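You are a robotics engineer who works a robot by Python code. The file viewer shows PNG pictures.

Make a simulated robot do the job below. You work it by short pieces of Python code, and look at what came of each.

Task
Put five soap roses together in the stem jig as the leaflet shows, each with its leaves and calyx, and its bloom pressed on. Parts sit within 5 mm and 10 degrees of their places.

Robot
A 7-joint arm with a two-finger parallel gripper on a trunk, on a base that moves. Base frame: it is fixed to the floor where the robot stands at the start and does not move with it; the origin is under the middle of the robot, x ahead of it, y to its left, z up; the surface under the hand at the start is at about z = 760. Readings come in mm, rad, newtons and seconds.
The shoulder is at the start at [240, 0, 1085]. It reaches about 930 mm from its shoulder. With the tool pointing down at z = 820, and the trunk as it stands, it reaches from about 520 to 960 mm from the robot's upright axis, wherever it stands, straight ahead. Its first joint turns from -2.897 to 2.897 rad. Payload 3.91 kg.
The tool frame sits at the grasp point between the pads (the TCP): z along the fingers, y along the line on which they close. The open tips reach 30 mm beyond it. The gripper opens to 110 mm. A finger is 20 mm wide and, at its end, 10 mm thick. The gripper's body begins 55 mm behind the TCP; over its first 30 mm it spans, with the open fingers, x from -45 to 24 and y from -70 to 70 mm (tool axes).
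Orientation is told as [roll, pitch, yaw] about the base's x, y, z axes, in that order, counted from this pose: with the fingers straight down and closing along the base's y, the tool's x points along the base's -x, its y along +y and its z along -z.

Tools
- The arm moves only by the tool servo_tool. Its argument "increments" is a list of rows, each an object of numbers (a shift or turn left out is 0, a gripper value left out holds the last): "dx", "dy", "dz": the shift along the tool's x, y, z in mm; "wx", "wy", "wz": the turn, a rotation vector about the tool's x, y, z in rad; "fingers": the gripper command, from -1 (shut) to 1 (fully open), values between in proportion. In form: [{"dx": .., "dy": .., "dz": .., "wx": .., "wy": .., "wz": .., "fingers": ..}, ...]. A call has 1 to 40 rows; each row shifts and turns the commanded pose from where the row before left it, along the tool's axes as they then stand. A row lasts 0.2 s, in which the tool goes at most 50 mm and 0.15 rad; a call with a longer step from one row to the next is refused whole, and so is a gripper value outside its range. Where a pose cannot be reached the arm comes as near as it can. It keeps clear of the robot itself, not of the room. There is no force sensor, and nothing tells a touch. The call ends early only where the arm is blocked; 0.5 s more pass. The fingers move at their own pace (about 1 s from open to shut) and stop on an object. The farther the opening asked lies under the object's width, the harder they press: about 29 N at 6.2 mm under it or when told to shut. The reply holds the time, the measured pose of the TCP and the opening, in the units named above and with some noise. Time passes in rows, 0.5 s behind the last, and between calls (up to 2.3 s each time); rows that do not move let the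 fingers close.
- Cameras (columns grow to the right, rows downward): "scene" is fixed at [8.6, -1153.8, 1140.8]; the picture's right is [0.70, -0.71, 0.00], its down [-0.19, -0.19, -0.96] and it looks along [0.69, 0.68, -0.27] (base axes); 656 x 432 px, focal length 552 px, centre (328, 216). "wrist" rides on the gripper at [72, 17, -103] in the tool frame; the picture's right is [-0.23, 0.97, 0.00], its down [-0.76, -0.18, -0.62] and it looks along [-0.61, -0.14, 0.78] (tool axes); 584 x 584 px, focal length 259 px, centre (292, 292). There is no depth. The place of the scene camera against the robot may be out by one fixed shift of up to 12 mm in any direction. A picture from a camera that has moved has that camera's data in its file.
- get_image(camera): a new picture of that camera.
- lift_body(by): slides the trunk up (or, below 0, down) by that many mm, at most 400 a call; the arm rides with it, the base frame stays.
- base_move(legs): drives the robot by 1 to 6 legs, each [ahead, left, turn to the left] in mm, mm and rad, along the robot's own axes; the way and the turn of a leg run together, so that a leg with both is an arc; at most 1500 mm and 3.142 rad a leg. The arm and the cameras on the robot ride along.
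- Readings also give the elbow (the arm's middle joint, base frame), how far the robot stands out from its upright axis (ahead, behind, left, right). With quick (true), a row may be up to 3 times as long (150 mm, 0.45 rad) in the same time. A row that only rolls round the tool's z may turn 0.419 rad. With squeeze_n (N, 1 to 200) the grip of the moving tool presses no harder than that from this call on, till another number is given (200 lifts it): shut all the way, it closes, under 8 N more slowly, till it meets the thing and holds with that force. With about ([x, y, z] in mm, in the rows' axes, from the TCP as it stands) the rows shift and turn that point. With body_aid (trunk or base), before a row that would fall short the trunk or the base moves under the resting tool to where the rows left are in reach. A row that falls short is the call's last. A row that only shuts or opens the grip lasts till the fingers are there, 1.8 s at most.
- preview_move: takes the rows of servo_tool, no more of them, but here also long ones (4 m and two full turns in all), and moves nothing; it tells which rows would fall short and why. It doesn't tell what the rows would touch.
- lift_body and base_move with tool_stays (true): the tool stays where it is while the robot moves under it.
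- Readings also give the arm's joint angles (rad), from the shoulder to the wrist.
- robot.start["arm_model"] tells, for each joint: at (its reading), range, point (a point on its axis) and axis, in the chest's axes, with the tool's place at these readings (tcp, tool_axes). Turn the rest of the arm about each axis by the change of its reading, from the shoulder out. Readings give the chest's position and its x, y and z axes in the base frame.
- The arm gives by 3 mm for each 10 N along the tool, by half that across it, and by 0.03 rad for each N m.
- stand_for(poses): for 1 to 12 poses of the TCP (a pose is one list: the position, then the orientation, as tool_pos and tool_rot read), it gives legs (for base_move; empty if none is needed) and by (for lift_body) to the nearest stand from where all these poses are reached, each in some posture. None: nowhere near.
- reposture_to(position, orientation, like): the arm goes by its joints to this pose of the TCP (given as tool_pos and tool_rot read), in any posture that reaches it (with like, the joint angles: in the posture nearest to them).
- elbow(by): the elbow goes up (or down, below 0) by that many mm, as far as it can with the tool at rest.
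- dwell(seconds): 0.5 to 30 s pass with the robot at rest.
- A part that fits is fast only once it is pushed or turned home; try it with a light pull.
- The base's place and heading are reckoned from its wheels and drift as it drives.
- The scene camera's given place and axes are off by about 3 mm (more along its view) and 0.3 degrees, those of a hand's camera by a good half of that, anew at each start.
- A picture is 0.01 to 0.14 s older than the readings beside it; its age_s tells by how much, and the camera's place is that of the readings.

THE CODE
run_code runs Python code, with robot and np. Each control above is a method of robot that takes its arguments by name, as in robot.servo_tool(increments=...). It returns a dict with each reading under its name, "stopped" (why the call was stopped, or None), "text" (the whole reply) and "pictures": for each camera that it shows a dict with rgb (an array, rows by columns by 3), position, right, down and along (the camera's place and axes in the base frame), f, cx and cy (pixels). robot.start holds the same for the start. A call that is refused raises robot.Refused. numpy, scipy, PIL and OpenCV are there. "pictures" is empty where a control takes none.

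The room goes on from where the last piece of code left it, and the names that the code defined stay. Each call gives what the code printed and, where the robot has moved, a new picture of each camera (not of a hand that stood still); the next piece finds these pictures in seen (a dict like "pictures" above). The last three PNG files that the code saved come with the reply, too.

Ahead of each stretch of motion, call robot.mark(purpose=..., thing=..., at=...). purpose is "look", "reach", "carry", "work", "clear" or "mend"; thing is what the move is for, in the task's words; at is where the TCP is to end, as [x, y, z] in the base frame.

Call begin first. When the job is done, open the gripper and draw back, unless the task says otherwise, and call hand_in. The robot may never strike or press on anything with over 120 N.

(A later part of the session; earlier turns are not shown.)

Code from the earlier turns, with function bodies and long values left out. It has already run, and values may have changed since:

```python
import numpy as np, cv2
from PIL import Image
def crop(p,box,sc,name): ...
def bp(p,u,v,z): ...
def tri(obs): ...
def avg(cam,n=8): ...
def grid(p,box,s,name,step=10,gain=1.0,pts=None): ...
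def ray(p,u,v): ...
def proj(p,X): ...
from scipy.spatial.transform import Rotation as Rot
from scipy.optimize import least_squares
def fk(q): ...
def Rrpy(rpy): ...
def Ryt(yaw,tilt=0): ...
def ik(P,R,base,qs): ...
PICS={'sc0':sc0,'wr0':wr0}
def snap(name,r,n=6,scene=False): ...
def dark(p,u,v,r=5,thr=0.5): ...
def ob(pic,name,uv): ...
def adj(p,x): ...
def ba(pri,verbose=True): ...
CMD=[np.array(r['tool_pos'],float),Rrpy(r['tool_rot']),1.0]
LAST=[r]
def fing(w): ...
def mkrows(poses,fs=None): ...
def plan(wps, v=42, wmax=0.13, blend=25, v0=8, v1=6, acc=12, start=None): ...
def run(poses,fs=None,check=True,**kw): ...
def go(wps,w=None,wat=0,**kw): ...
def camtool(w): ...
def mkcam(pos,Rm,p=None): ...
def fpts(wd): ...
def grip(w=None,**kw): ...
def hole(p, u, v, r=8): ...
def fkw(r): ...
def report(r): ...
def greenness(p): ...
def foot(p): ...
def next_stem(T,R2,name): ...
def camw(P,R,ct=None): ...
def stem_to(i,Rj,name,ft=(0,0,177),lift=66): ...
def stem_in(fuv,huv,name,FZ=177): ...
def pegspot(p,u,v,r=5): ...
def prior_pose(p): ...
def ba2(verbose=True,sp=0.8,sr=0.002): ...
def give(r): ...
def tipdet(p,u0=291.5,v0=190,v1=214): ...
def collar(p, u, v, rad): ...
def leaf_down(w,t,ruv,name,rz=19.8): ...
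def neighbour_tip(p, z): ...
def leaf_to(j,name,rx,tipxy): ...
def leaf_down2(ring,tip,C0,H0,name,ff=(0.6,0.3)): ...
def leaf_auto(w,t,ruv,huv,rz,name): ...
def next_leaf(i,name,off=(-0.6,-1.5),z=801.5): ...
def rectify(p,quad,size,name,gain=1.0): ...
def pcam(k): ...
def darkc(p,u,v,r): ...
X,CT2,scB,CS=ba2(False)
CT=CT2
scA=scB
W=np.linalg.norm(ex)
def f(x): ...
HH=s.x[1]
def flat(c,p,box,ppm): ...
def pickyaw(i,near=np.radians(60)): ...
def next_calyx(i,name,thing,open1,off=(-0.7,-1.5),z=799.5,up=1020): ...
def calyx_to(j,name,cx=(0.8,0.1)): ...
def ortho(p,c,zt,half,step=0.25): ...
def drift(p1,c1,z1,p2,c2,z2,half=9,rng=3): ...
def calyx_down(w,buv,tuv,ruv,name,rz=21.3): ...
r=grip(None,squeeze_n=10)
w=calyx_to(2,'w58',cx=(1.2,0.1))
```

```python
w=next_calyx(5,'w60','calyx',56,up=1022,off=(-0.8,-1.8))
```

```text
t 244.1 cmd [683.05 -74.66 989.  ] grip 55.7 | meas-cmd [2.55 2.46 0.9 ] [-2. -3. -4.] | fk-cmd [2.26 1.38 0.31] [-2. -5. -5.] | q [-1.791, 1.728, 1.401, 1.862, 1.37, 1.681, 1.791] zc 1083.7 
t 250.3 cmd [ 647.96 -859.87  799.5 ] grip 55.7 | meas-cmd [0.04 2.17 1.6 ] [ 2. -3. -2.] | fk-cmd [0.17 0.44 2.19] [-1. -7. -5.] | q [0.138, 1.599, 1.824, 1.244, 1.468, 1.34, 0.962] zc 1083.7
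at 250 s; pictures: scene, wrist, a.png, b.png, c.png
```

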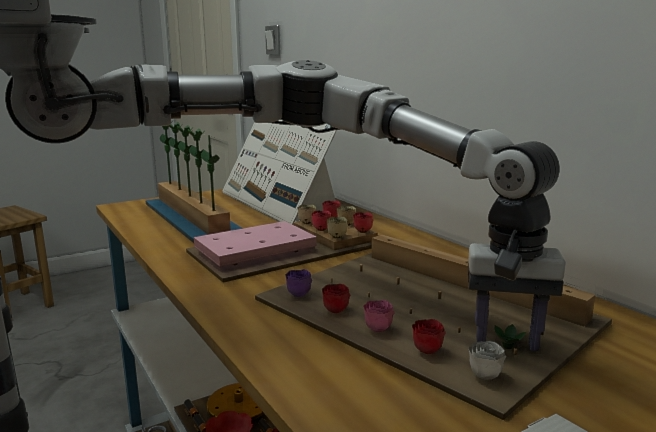

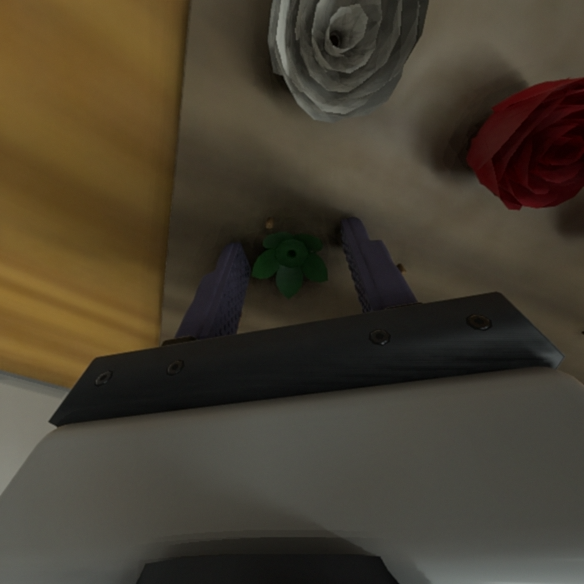

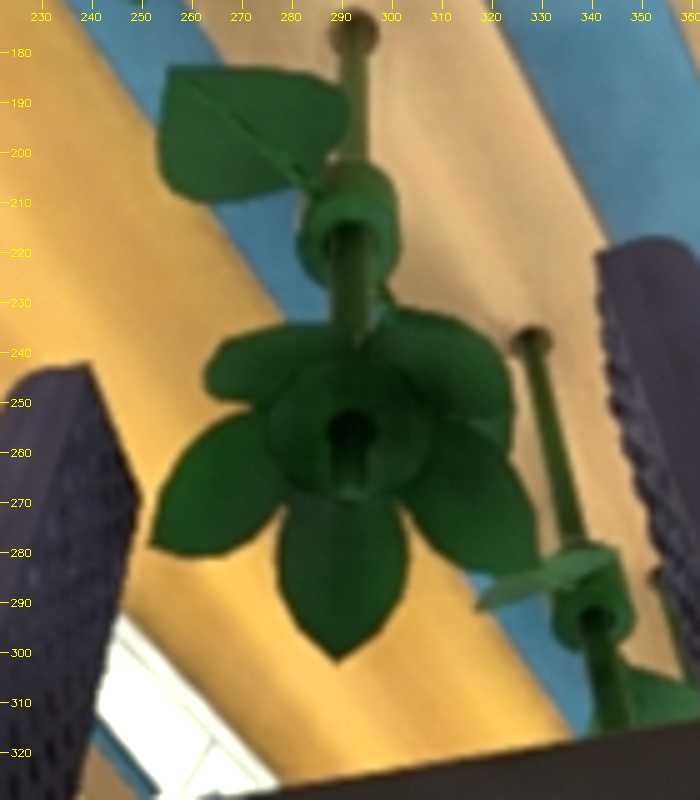

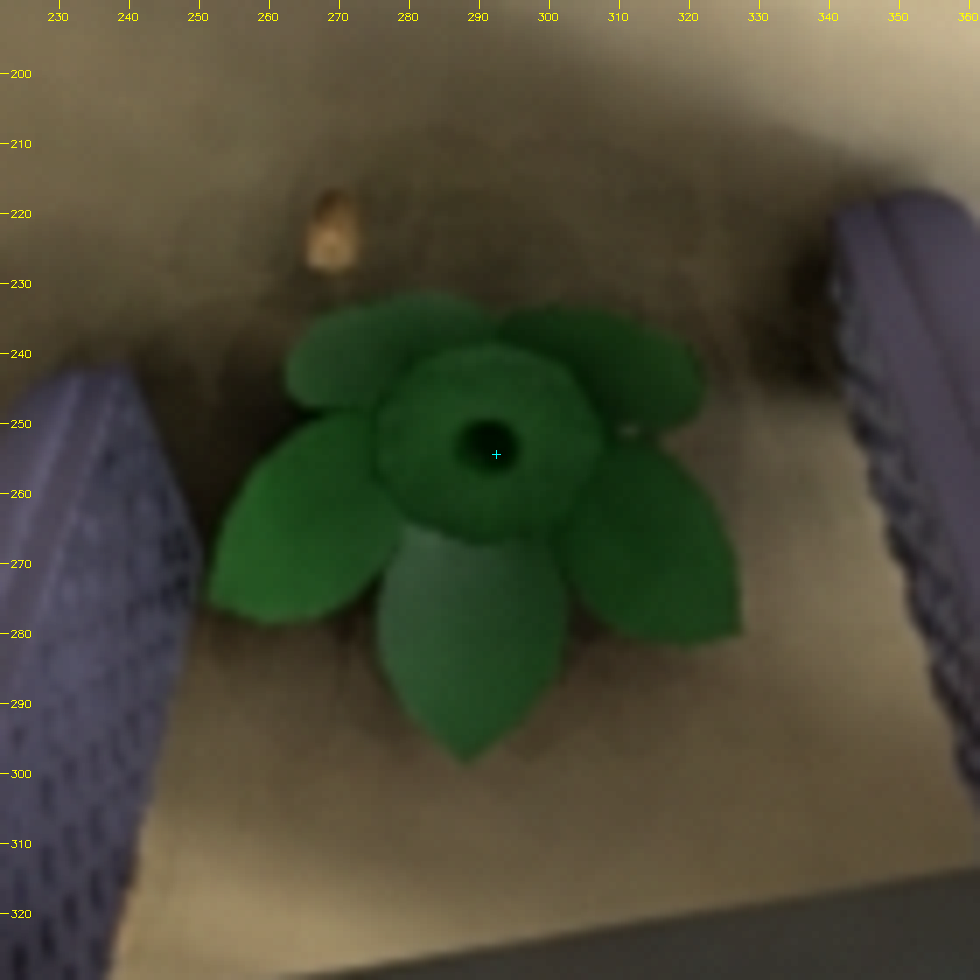

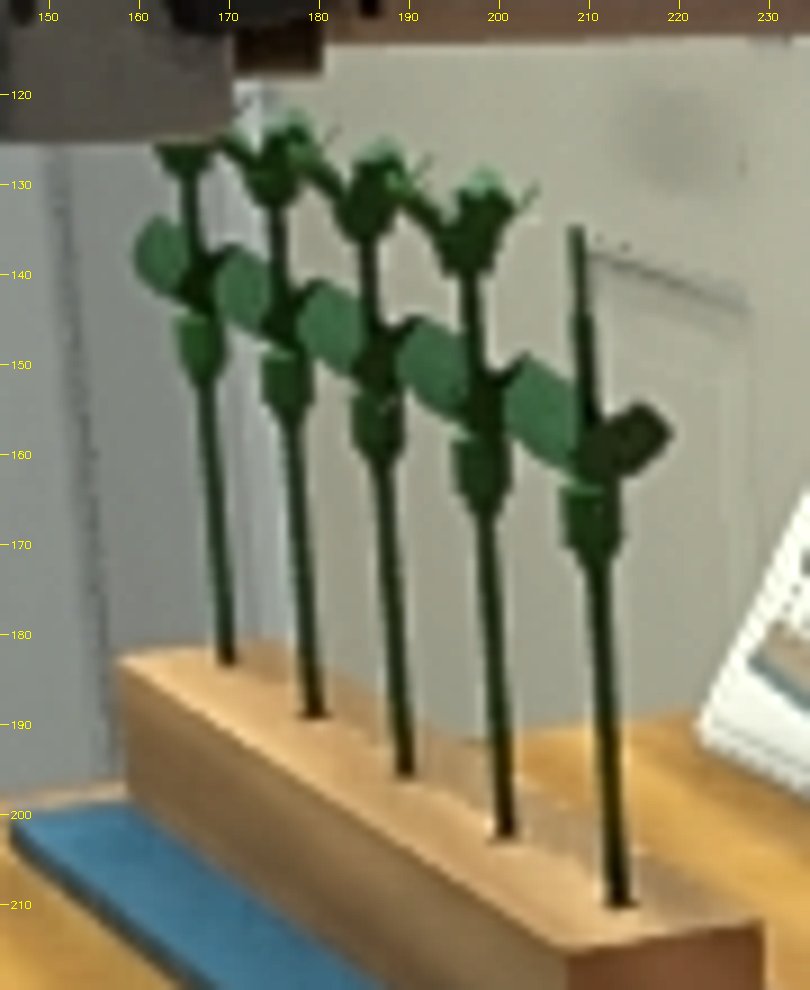

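```python
r=grip(None,squeeze_n=10)
assert 42<r['grip_width']<48
w=calyx_to(1,'w61',cx=(0.5,0.1))
```

```text
t 251.7 cmd [ 647.96 -859.87  799.5 ] grip 44.8 | meas-cmd [0.04 2.27 1.7 ] [ 1. -4. -2.] | fk-cmd [0.17 0.44 2.19] [-1. -7. -5.] | q [0.138, 1.599, 1.824, 1.244, 1.468, 1.34, 0.962] zc 1083.7 
t 256.7 cmd [ 665.04 -153.22 1043.5 ] grip 44.7 | meas-cmd [2.16 1.72 1.4 ] [ 1. -1. -3.] | fk-cmd [2.11 0.06 1.37] [ 1. -1. -1.] | q [-1.751, 1.803, 1.264, 1.997, 1.229, 1.744, 1.571] zc 1082.9
at 257 s; pictures: scene, wrist, a.png, b.png
```

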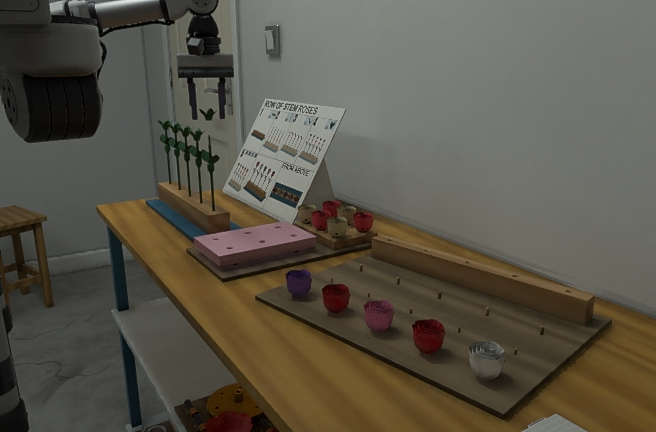

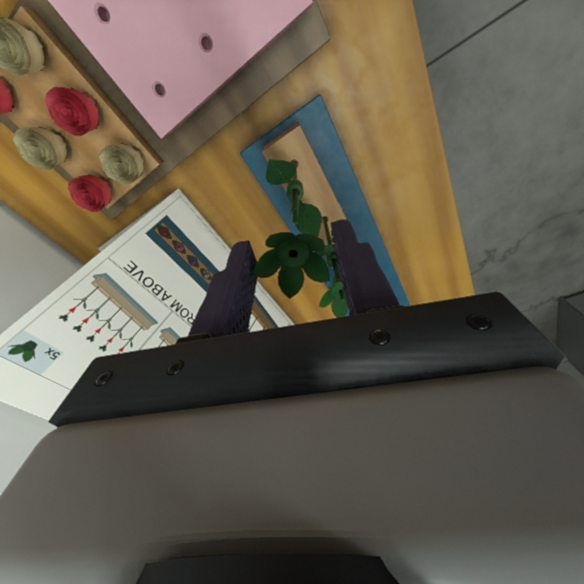

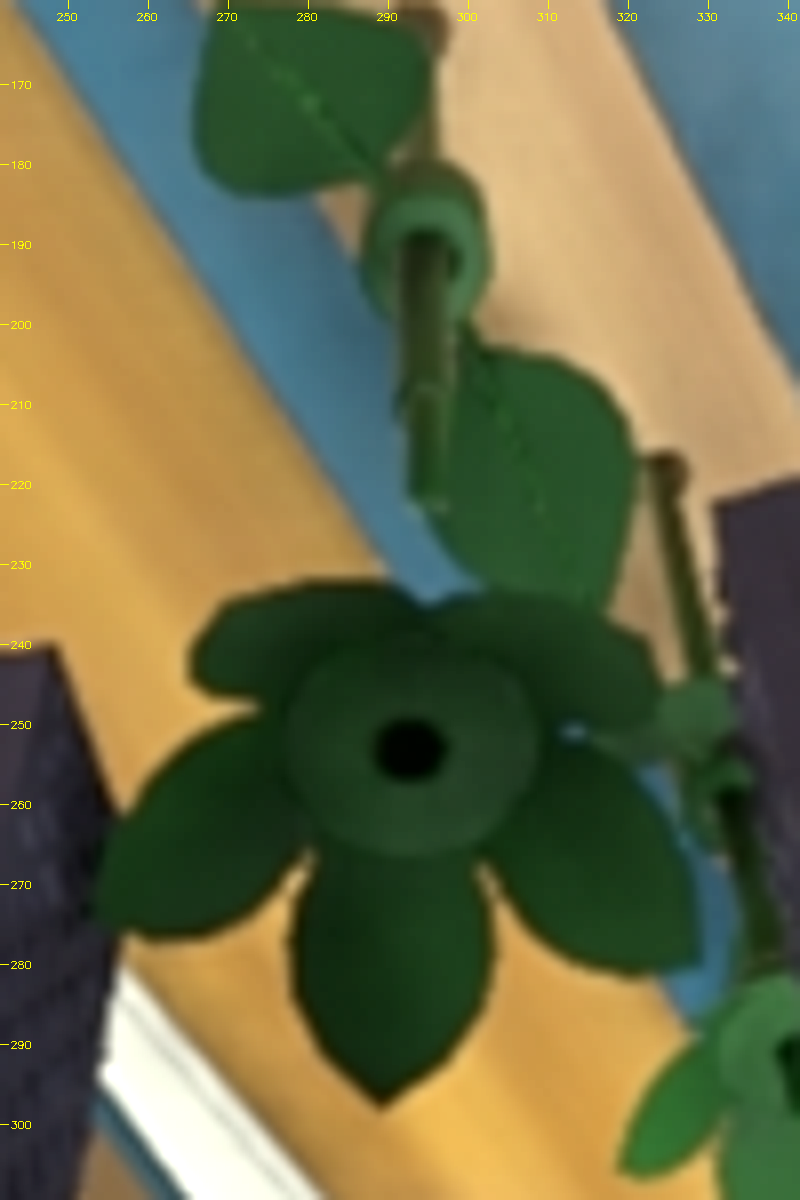

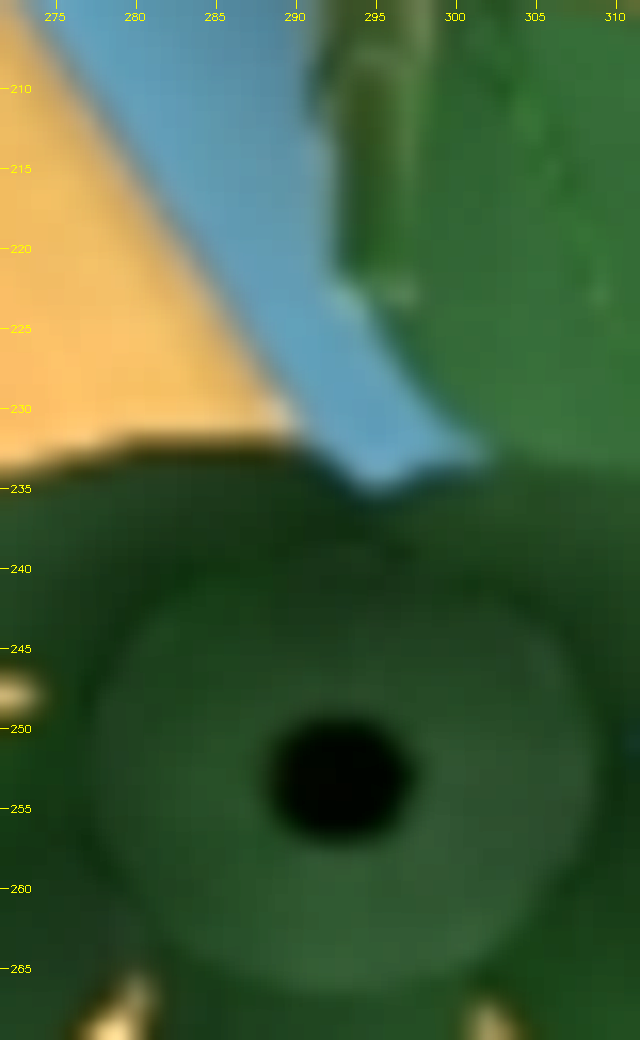

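```python
calyx_down(w,(292.8,253.2),(295.1,221.0),(294.8,191.7),'w62',rz=22.5)
Image.fromarray(flat(pcam('w61'),PICS['w61'],(W-115,HH*0.48,W,HH*0.92),8)).save('a.png')
```

```text
bore [-0.19  0.19 22.5 ] tip [ 0.66  2.14 63.3 ] ring [  0.52   2.51 125.2 ] shift [0.65 1.94 0.  ]
t 257.8 cmd [ 663.04 -152.78 1016.  ] grip 44.7 | meas-cmd [3.46 2.38 1.  ] [ 4. -1.  0.] | fk-cmd [2.36 0.75 1.69] [ 2. -3.  2.] | q [-1.763, 1.768, 1.309, 2.035, 1.278, 1.709, 1.562] zc 1082.9 
left [ 1.  -0.5  0. ] 0.9614030122756958
t 258.7 cmd [ 662.97 -153.72 1008.  ] grip 44.7 | meas-cmd [2.53 0.72 3.2 ] [ 3. -3.  0.] | fk-cmd [1.88 0.53 2.84] [ 3. -4.  1.] | q [-1.765, 1.761, 1.321, 2.047, 1.29, 1.698, 1.557] zc 1082.9 
give 1.1502097474984794 bore moved [-0.69  2.39]
Traceback (most recent call last):
  File "code83", line 2, in <module>
    calyx_down(w,(292.8,253.2),(295.1,221.0),(294.8,191.7),'w62',rz=22.5)
    ~~~~~~~~~~^^^^^^^^^^^^^^^^^^^^^^^^^^^^^^^^^^^^^^^^^^^^^^^^^^^^^^^^^^^
  File "code74", line 15, in calyx_down
    grid(w3,(242,190,342,310),8,'b.png',gain=2,step=10); raise RuntimeError('blocked at the tip')
                                                         ^^^^^^^^^^^^^^^^^^^^^^^^^^^^^^^^^^^^^^^^
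RuntimeError: blocked at the tip
at 259 s; pictures: scene, wrist, a.png, b.png
```

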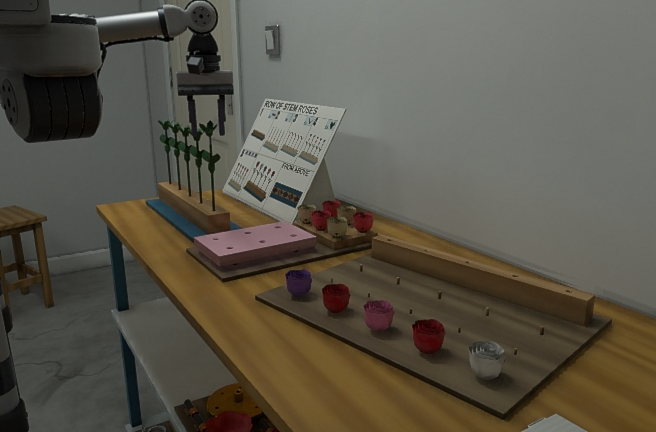

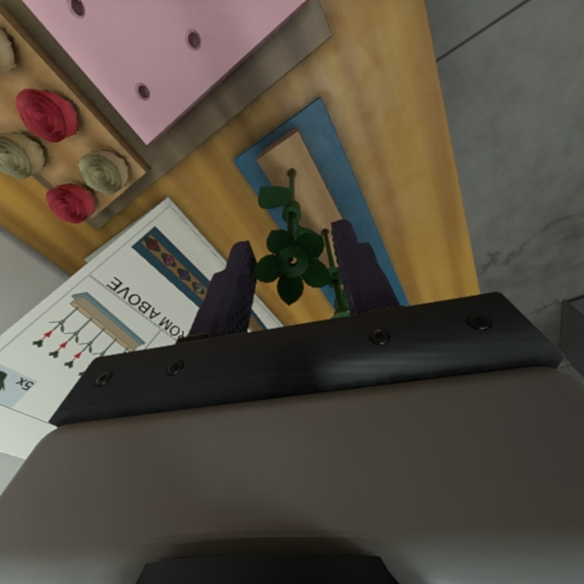

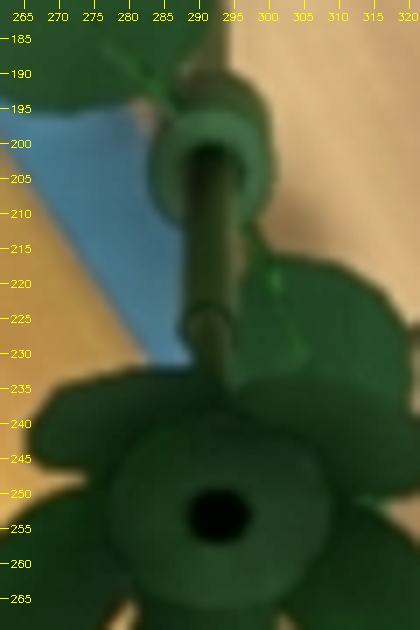

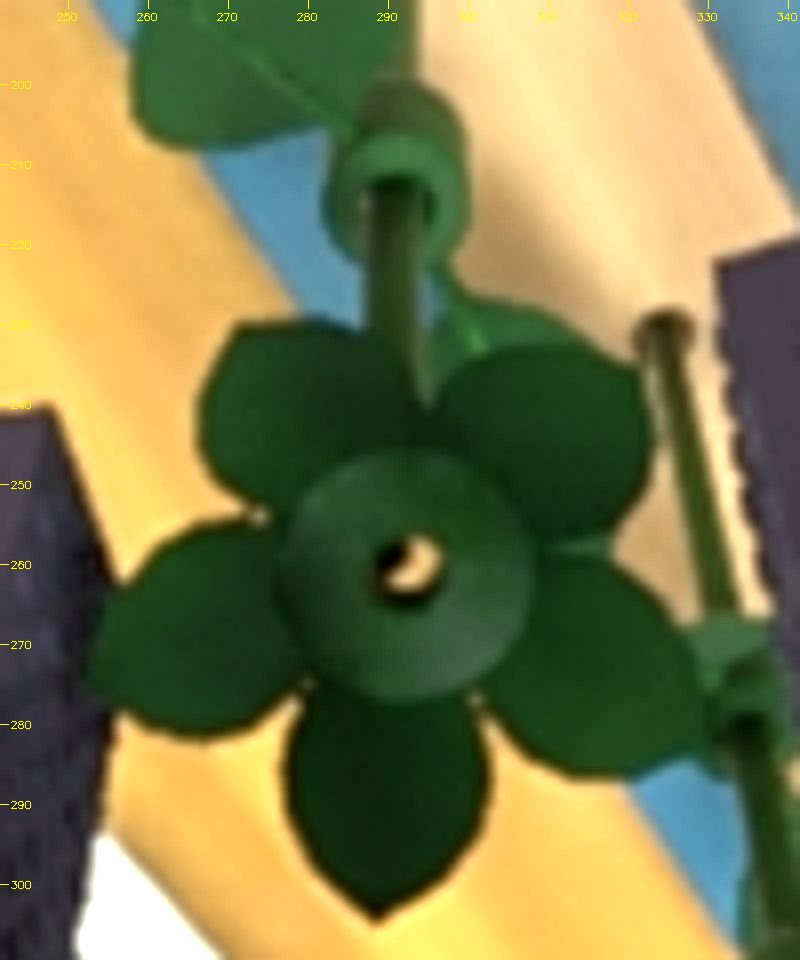

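```python
r=LAST[0]
w=snap('w63',r,12,True)
grid(w,(272,225,312,285),18,'a.png',gain=3,step=5)
grid(PICS['w63s'],(190,110,230,170),18,'b.png',gain=1.8,step=5)
def calfit(tips,bore,x0=(0,0,22,0,0,0)):
    # tips: dict sepal index -> uv ; sepal 0 along tool -y, counted towards +x
    def model(x):
        Rm=Rot.from_rotvec(x[3:]).as_matrix(); pts={}
        for k in range(5):
            a=-np.pi/2+k*2*np.pi/5; pts[k]=x[:3]+Rm@[21.3*np.cos(a),21.3*np.sin(a),-13.95]
        return pts
    def f(x):
        m=model(x); return np.concatenate([proj(CT,m[k])-uv for k,uv in tips.items()]+[2*(proj(CT,x[:3])-bore)])
    s=least_squares(f,x0); return s.x,np.abs(s.fun).max()
x,e=calfit({0:(252.5,273.5),1:(271.5,230),2:(321,235.5),3:(328.5,285),4:(288.5,305)},(292.3,261.3)); print(x[:3],np.degrees(x[3:]),e)
Rm=Rot.from_rotvec(x[3:]).as_matrix(); print('mouth',x[:3]+Rm@[0,0,10])
x1,e=calfit({0:(253.3,275),3:(329,280),4:(289,298.2)},(292.8,253.2)); print('before',x1[:3],np.degrees(x1[3:]),e)
z=1010.8
print('hole',bp(CT,291.3,171.5,z-816.4),'ring',bp(CT,291,215,z-918.6))
```

```text
[-5.23 -1.16 22.31] [  3.56 -20.24   2.06] 1.405682929759621
mouth [-8.67 -1.83 31.68]
before [-0.41  0.08 22.93] [-0.88  1.07 -0.12] 0.3432252138362628
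hole [  0.71  -0.62 194.4 ] ring [-6.01 -2.34 92.2 ]
at 259 s; pictures: a.png, b.png
```

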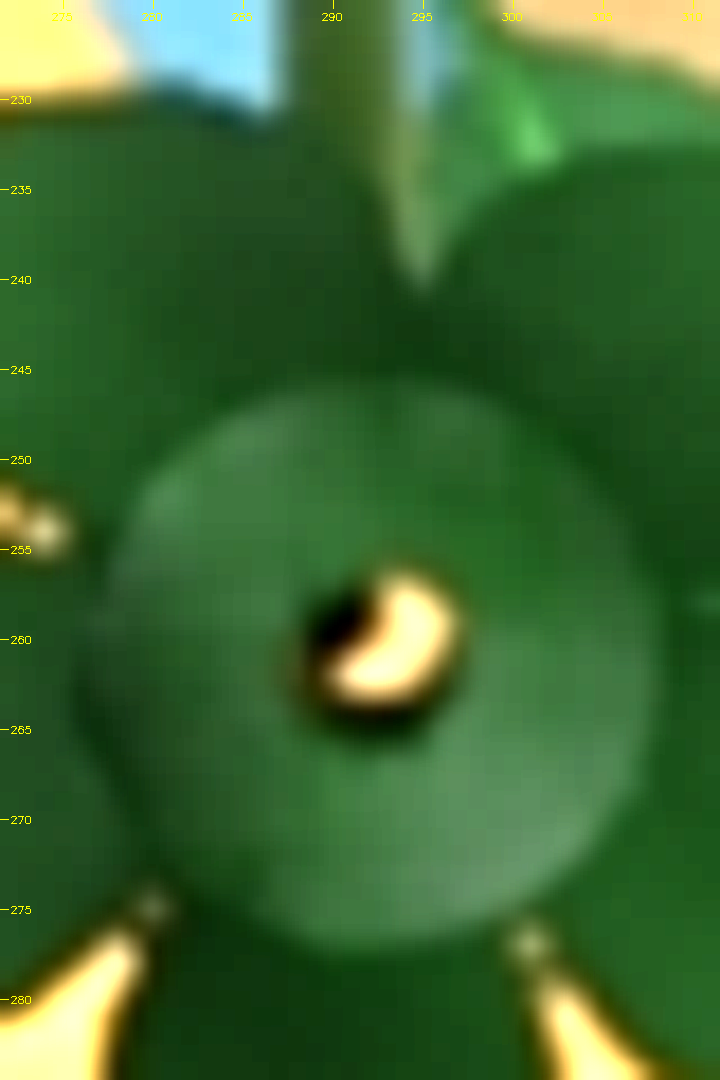

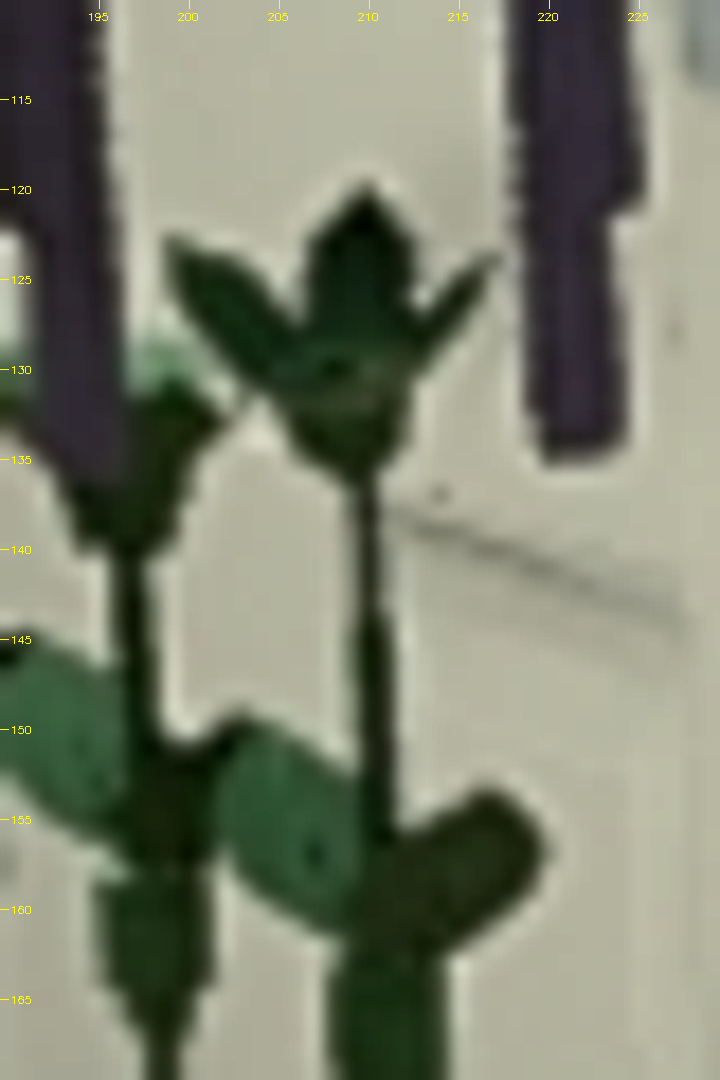

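```python
robot.mark(purpose='mend',thing='calyx',at=[float(CMD[0][0]),float(CMD[0][1]),1022])
r=go([(CMD[0]+[0,0,14],CMD[1])],v=3,v0=2,v1=3)
w=snap('w64',r,12,True)
grid(w,(242,160,342,310),8,'a.png',gain=2,step=10)
grid(PICS['w64s'],(190,105,230,170),16,'b.png',gain=1.8,step=5)
```

```text
t 260.0 cmd [ 662.97 -153.72 1022.  ] grip 44.5 | meas-cmd [1.93 2.22 0.8 ] [ 1. -4.  0.] | fk-cmd [1.8  1.36 0.97] [ 4. -3.  1.] | q [-1.763, 1.775, 1.299, 2.032, 1.269, 1.716, 1.562] zc 1082.9
at 260 s; pictures: scene, wrist, a.png, b.png
```

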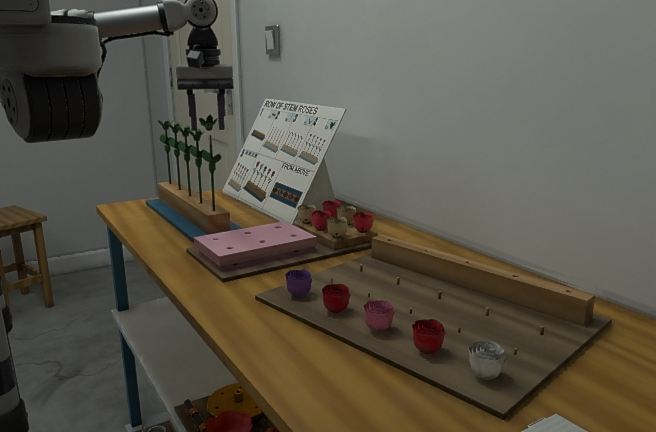

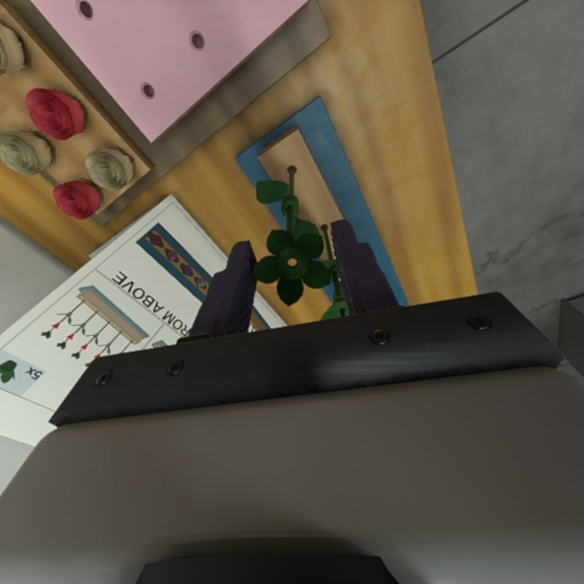

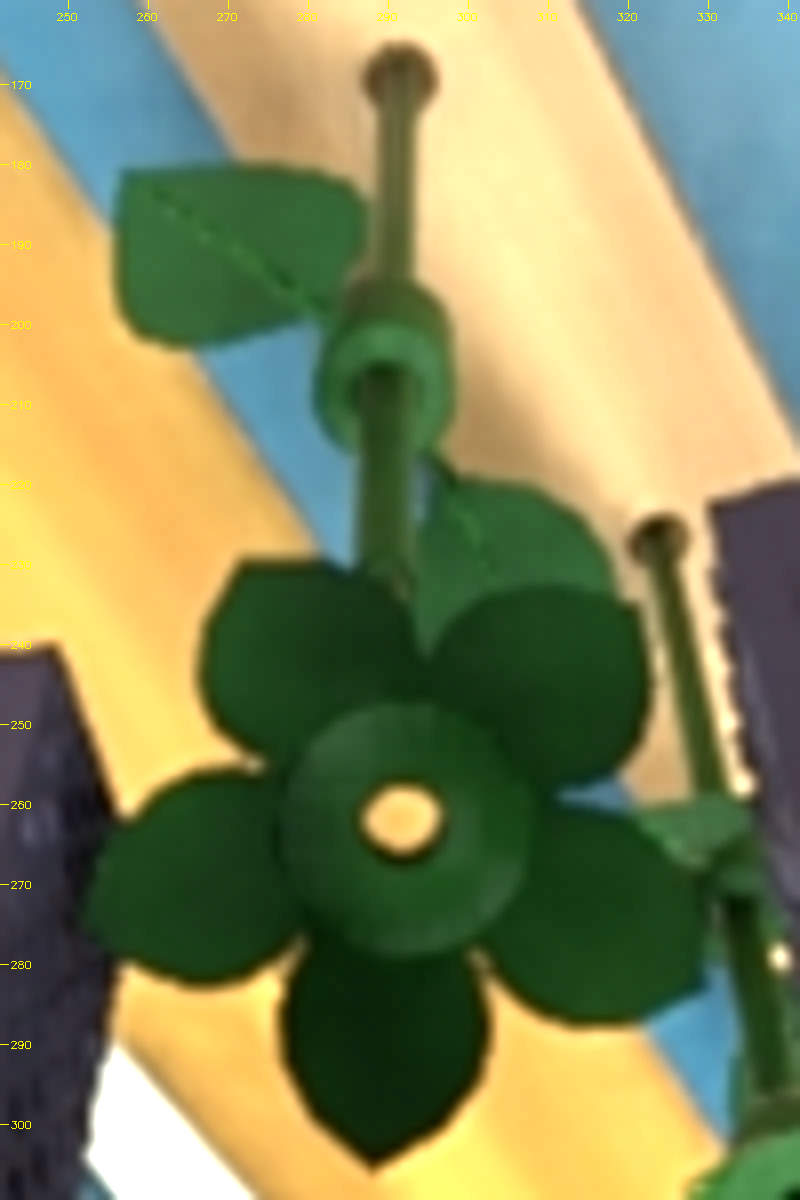

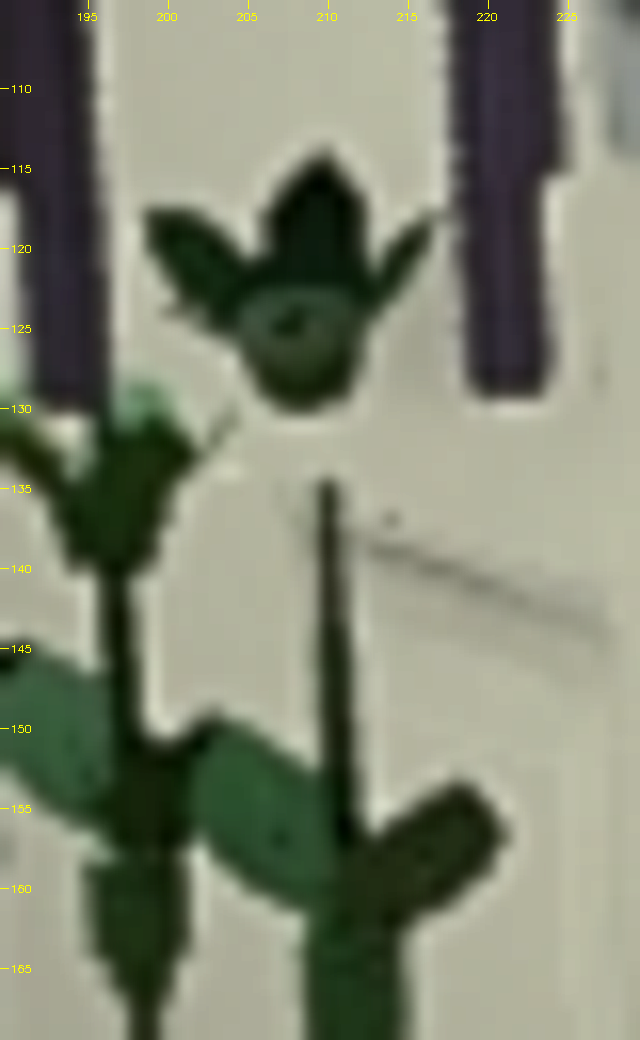

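```python
x,e=calfit({0:(252.3,273.7),1:(271.8,229.2),2:(321.3,235),3:(329.5,283),4:(288,305.8)},(291.9,262.6),x0=(-5,-1,22,0,-0.4,0)); print(x[:3],np.degrees(x[3:]),e)
Rm=Rot.from_rotvec(x[3:]).as_matrix(); print('axis',Rm[:,2],'mouth',x[:3]+Rm@[0,0,10],'uv',proj(CT,x[:3]+Rm@[0,0,10]))
z=1022.9
H0=bp(CT,291.5,169.3,z-816.4); rg=bp(CT,289.5,208.3,z-918.6); sh=bp(CT,289.7,233.3,z-959.5); print(H0,rg,sh)
lt=bp(CT,256.8,181,z-918.6-26.1+2.2); print('leaf tip',lt,np.degrees(np.arctan2(*(lt-rg)[1::-1])),np.linalg.norm((lt-rg)[:2]))
for k,zz,a,b in (('w60a',989.5,(291.6,217.3),(255,183)),('w54a',989.5,(292.8,217),(257.5,182))):
    rg_=bp(CT,*a,zz-918.6); lt=bp(CT,*b,zz-918.6-26.1); print(k,np.degrees(np.arctan2(*(lt-rg_)[1::-1])),np.linalg.norm((lt-rg_)[:2]))
grid(w,(272,220,312,280),18,'a.png',gain=2.5,step=5)
```

```text
[-5.56 -1.55 21.62] [  6.59 -24.08   2.28] 0.44991098220054937
axis [-0.4  -0.12  0.91] mouth [-9.6  -2.75 30.69] uv [291.52 260.55]
[  0.02  -0.57 206.5 ] [ -4.98  -3.38 104.3 ] [-7.34 -3.53 63.4 ]
leaf tip [ 27.15 -18.33  80.4 ] -24.943845943982357 35.439551347360464
w60a -20.264129764722174 36.48511579988453
w54a -19.243178786080044 36.429440757025716
at 260 s; pictures: a.png
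```

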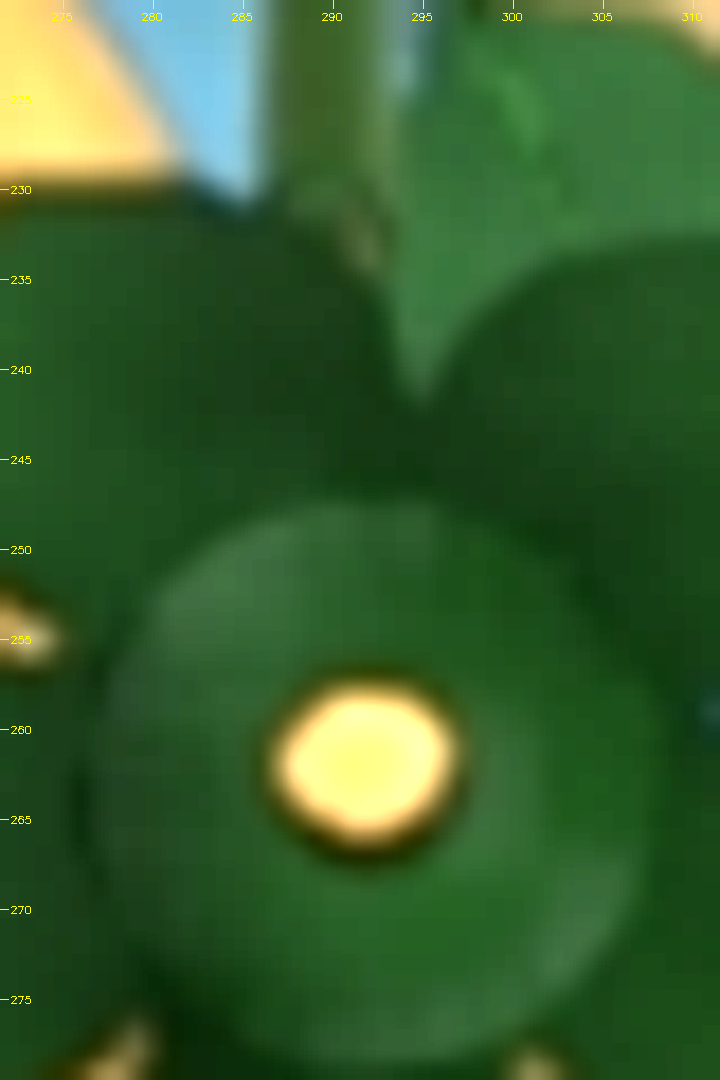

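```python
P,R=CMD[0].copy(),CMD[1].copy()
axis=Rm[:,2]; mouth=x[:3]+10*axis
sd=np.array([0.026,0.01,1]); sd/=np.linalg.norm(sd)
v=np.cross(axis,sd); Q=Rot.from_rotvec(v/np.linalg.norm(v)*np.arcsin(np.linalg.norm(v))).as_matrix()
Rn=R@Q
tipw=P+R@np.array([-8.5,-3.8,41.4]); holew=P+R@H0; print(tipw,holew)
T=tipw+[0,0,7]-Rn@mouth; print(T)
robot.mark(purpose='mend',thing='calyx',at=T.tolist())
r=go([(T,Rn)],v=20,wmax=0.08,v0=5,v1=4,squeeze_n=16)
w=snap('w65',r,12,True)
grid(w,(242,210,342,310),9,'a.png',gain=2,step=10)
grid(w,(277,247,307,277),26,'b.png',gain=2,step=2)
grid(PICS['w65s'],(190,105,230,170),16,'c.png',gain=1.8,step=5)
```

```text
[ 670.61 -148.4   980.6 ] [ 663.44 -154.04  815.5 ]
[ 674.24 -145.29 1019.52]
t 261.8 cmd [ 674.24 -145.29 1019.52] grip 44.4 | meas-cmd [3.06 1.99 2.28] [-1.  0. -1.] | fk-cmd [2.61 0.92 2.98] [ 1. -1.  0.] | q [-1.627, 1.812, 1.48, 1.682, 0.908, 1.854, 1.735] zc 1086.2
at 262 s; pictures: scene, wrist, a.png, b.png, c.png
```

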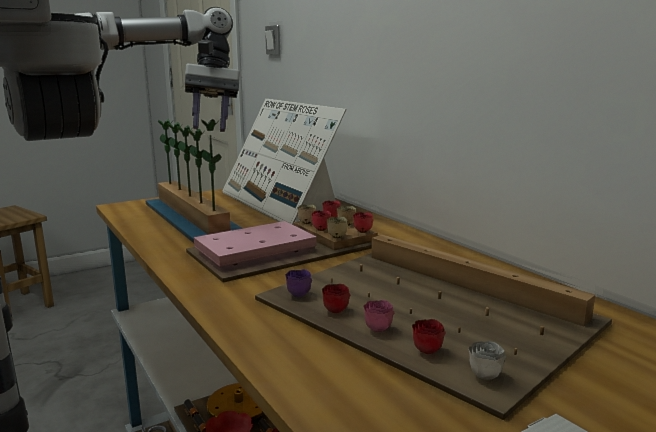

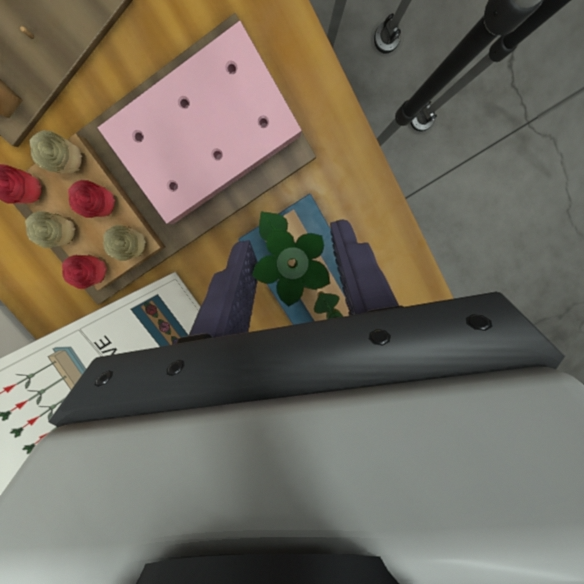

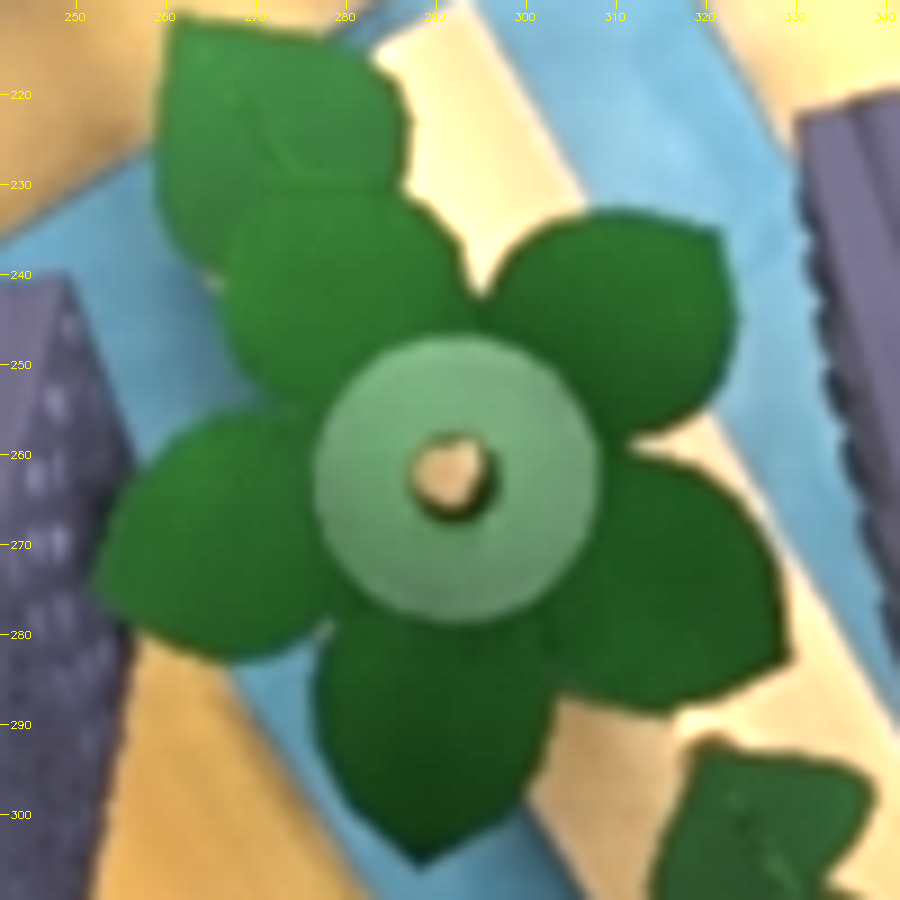

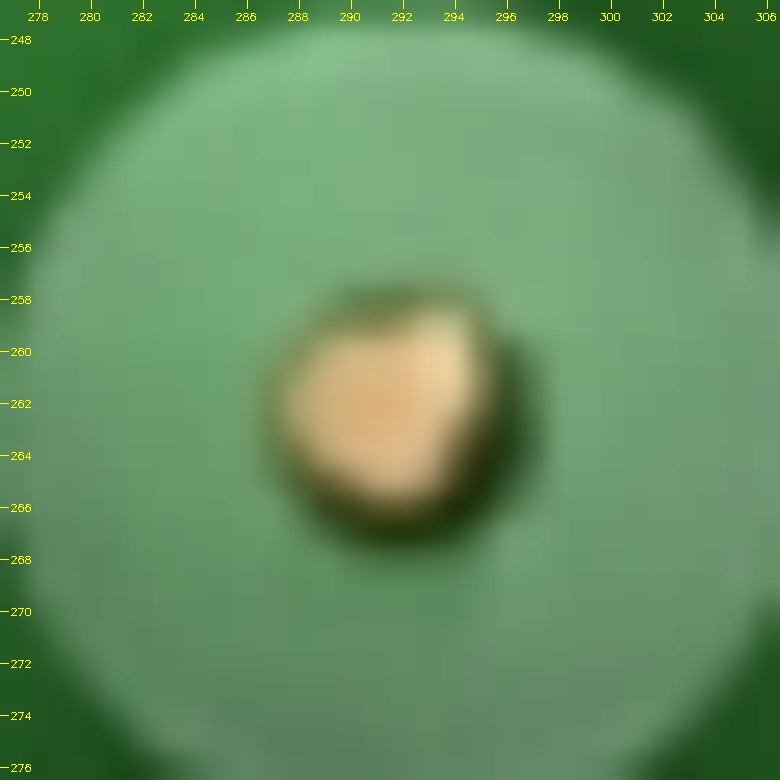

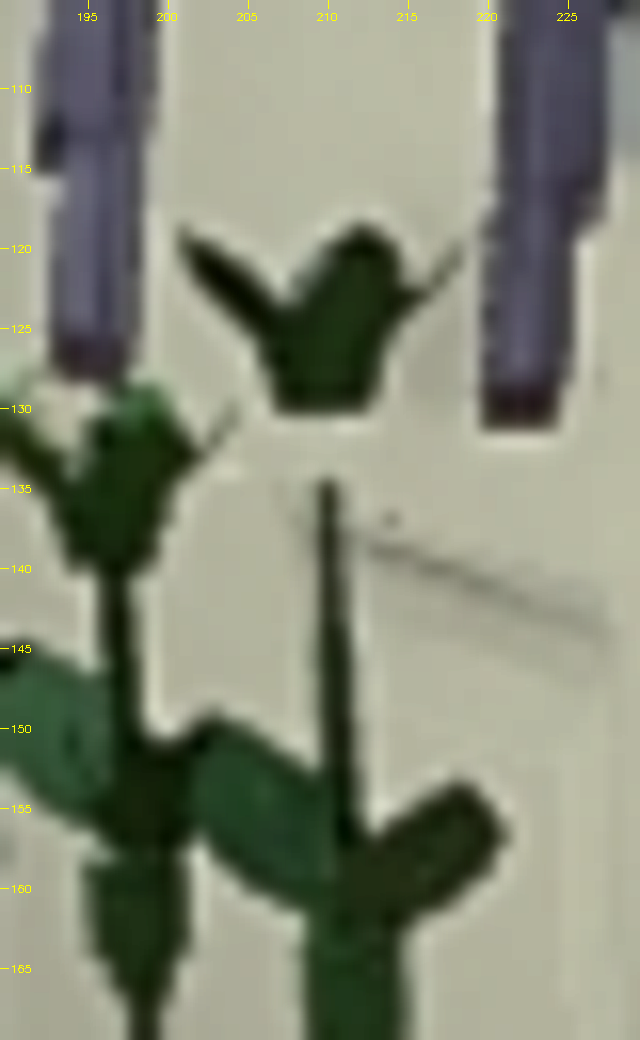

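```python
x,e=calfit({0:(251.7,274),2:(321.6,235),3:(329.6,283),4:(288.3,306.2)},(292.1,262.6),x0=x); print(x[:3],np.degrees(x[3:]),e)
Rm=Rot.from_rotvec(x[3:]).as_matrix(); mouth=x[:3]+10*Rm[:,2]; print(mouth,CMD[1]@Rm[:,2])
def pnp(p,obs):
    P,R=prior_pose(p)
    def f(y):
        c=camw(P+y[:3],Rot.from_rotvec(y[3:]).as_matrix()@R)
        return np.r_[np.concatenate([(proj(c,Xw)-uv)/0.3 for Xw,uv in obs]),y[:3]/0.8,y[3:]/0.002]
    s=least_squares(f,np.zeros(6),loss='soft_l1',f_scale=2); y=s.x
    return P+y[:3],Rot.from_rotvec(y[3:]).as_matrix()@R,np.abs(s.fun[:-6]).max()*0.3
def pinkobs(p):
    o=[]
    for n in ('p1','p2','p3','p4','p5','p6'):
        uv=proj(p,X[n])
        if 16<uv[0]<560 and 16<uv[1]<215: o.append((X[n],hole(p,*dark(p,*uv,r=9,thr=1),11)[0]))
    return o
o65=pinkobs(w); P5,R5,e5=pnp(w,o65); print(P5-CMD[0],e5,len(o65))
o64=pinkobs(PICS['w64'])+[(X['j1'],(291.5,169.3)),(X['j2'],(323.8,226.7))]; P4,R4,e4=pnp(PICS['w64'],o64); print(P4,e4,len(o64))
c4=camw(P4,R4); c5=camw(P5,R5)
a=bp(c4,289.5,208.3,918.6); b=bp(c4,289.7,233.6,959.5); h=X['j1']; print(h,a,b)
tipw=b+(b-h)*22/143; print('tip',tipw,'mouth',P5+R5@mouth,'uv',proj(c5,[tipw,b,a]))
print('edge guess',bp(c5,290.5,255.9,980.5),'scene tip',proj(scA,tipw),'scene mouth',proj(scA,P5+R5@mouth))
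print('leaf',bp(c4,256.8,181,942.5),bp(c5,260.8,211,942.5))
```

```text
[-4.94 -1.32 20.6 ] [  6.19 -24.02   2.07] 0.4346773012924814
[-8.98 -2.45 29.67] [-0.03 -0.01 -1.  ]
[3.18 3.01 1.72] 0.2675367388957284 6
[ 665.41 -150.69 1022.9 ] 0.40439951459413237 4
[ 666.69 -150.76  816.33] [ 671.38 -147.9   918.6 ] [ 672.69 -145.88  959.5 ]
tip [ 673.61 -145.13  981.53] mouth [ 673.62 -145.39  990.53] uv [[291.67 259.46]
 [290.98 255.09]
 [289.21 248.98]]
edge guess [ 672.6  -147.17  980.5 ] scene tip [209.75 134.12] scene mouth [209.57 129.88]
leaf [ 667.59 -183.22  942.5 ] [ 666.26 -184.16  942.5 ]
at 262 s; pictures: none, as the robot has not moved
```

```python
r=go([(CMD[0]+[-0.6,-1.0,-6],CMD[1])],v=3,v0=3,v1=3)
w=snap('w66',r,16,True)
grid(w,(280,250,304,274),34,'b.png',gain=2,step=2)
grid(PICS['w66s'],(195,118,225,148),26,'c.png',gain=1.8,step=2)
P6,R6,e6=pnp(w,pinkobs(w)); print(P6-CMD[0],e6,P6+R6@mouth); c6=camw(P6,R6); print(proj(c6,[tipw,P6+R6@mouth,P6+R6@mouth-[0,0,3]]))
```

```text
t 262.7 cmd [ 673.64 -146.29 1013.52] grip 44.4 | meas-cmd [2.76 2.09 0.58] [-1. -1. -0.] | fk-cmd [2.37 0.3  2.19] [-0. -3. -1.] | q [-1.63, 1.801, 1.485, 1.695, 0.918, 1.843, 1.733] zc 1086.2 
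[2.74 2.83 1.61] 0.39136559841134044 [ 672.66 -146.62  984.41]
[[292.25 262.87]
 [291.77 260.48]
 [291.65 260.03]]
at 263 s; pictures: scene, wrist, b.png, c.png
```

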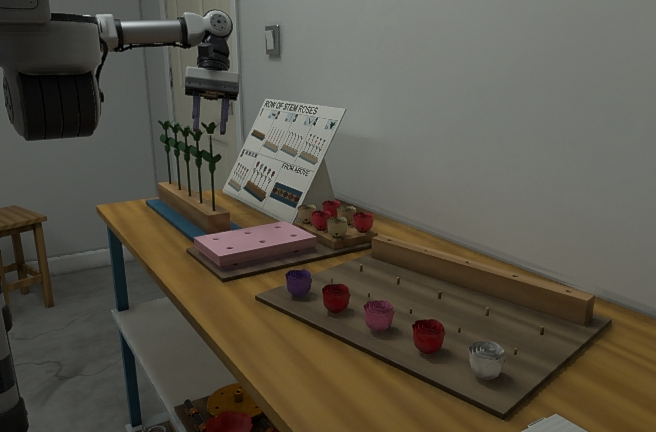

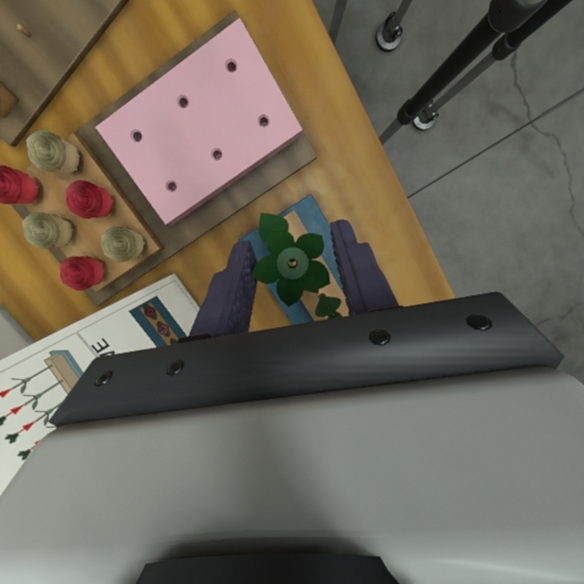

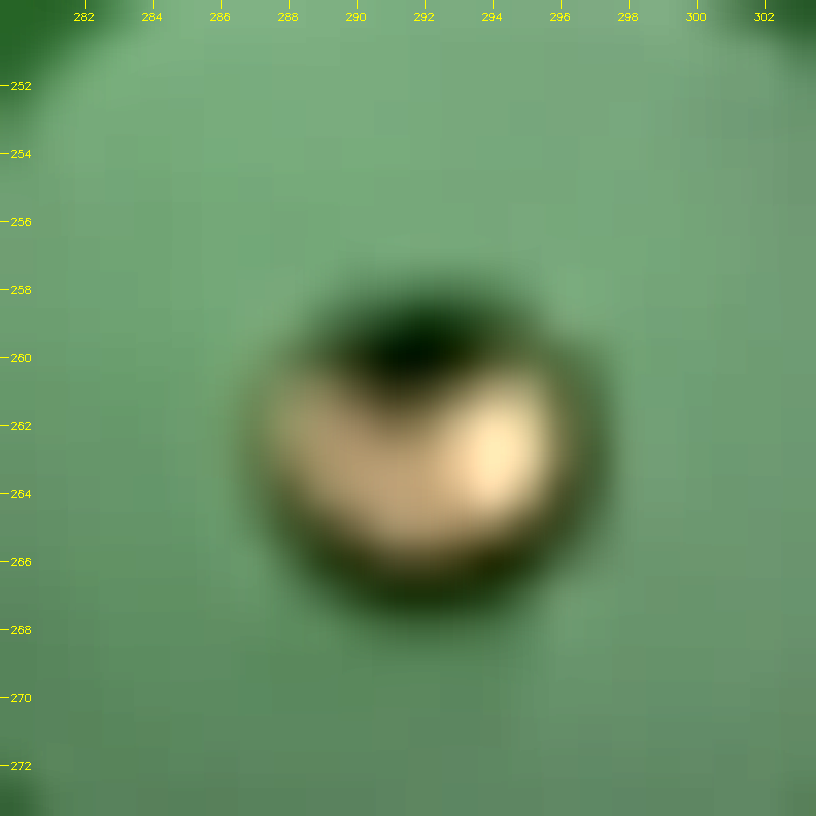

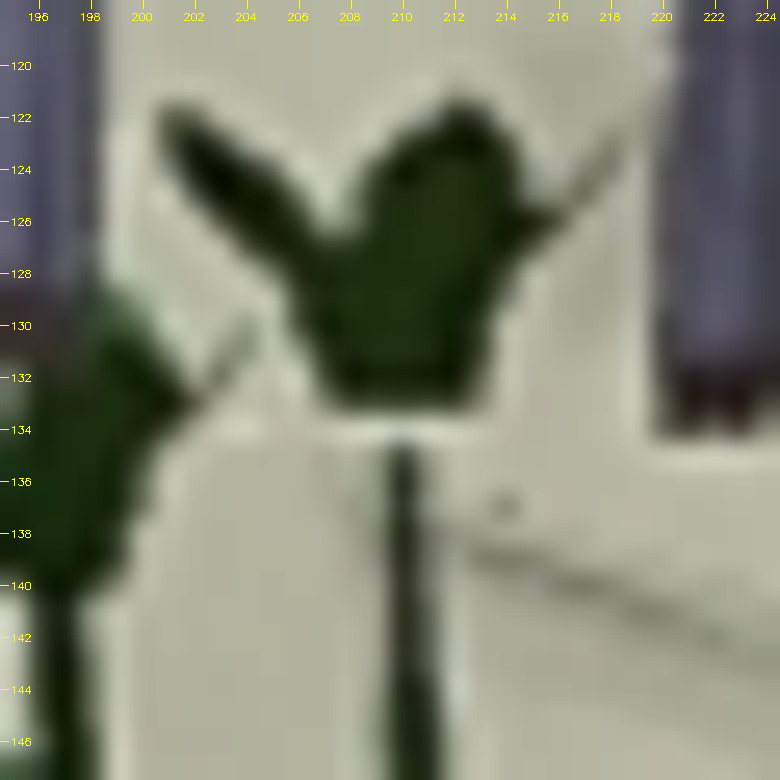

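```python
d=bp(c6,291.3,258.2,980)-(P6+R6@mouth); d[2]=0; print(d)
r=go([(CMD[0]+d+[0,0,-1],CMD[1])],v=2,v0=2,v1=2)
w=snap('w67',r,16,True)
grid(w,(280,250,304,274),34,'b.png',gain=2,step=2)
P7,R7,e7=pnp(w,pinkobs(w)); print(P7+R7@mouth-(P6+R6@mouth))
```

```text
[-0.57 -0.83  0.  ]
t 263.2 cmd [ 673.07 -147.12 1012.52] grip 44.4 | meas-cmd [3.03 1.32 1.78] [ 1. -4. -1.] | fk-cmd [2.18 1.15 2.22] [ 0. -2.  1.] | q [-1.632, 1.801, 1.487, 1.698, 0.918, 1.841, 1.731] zc 1086.2 
[-0.27 -0.76 -0.42]
at 263 s; pictures: scene, wrist, b.png
```

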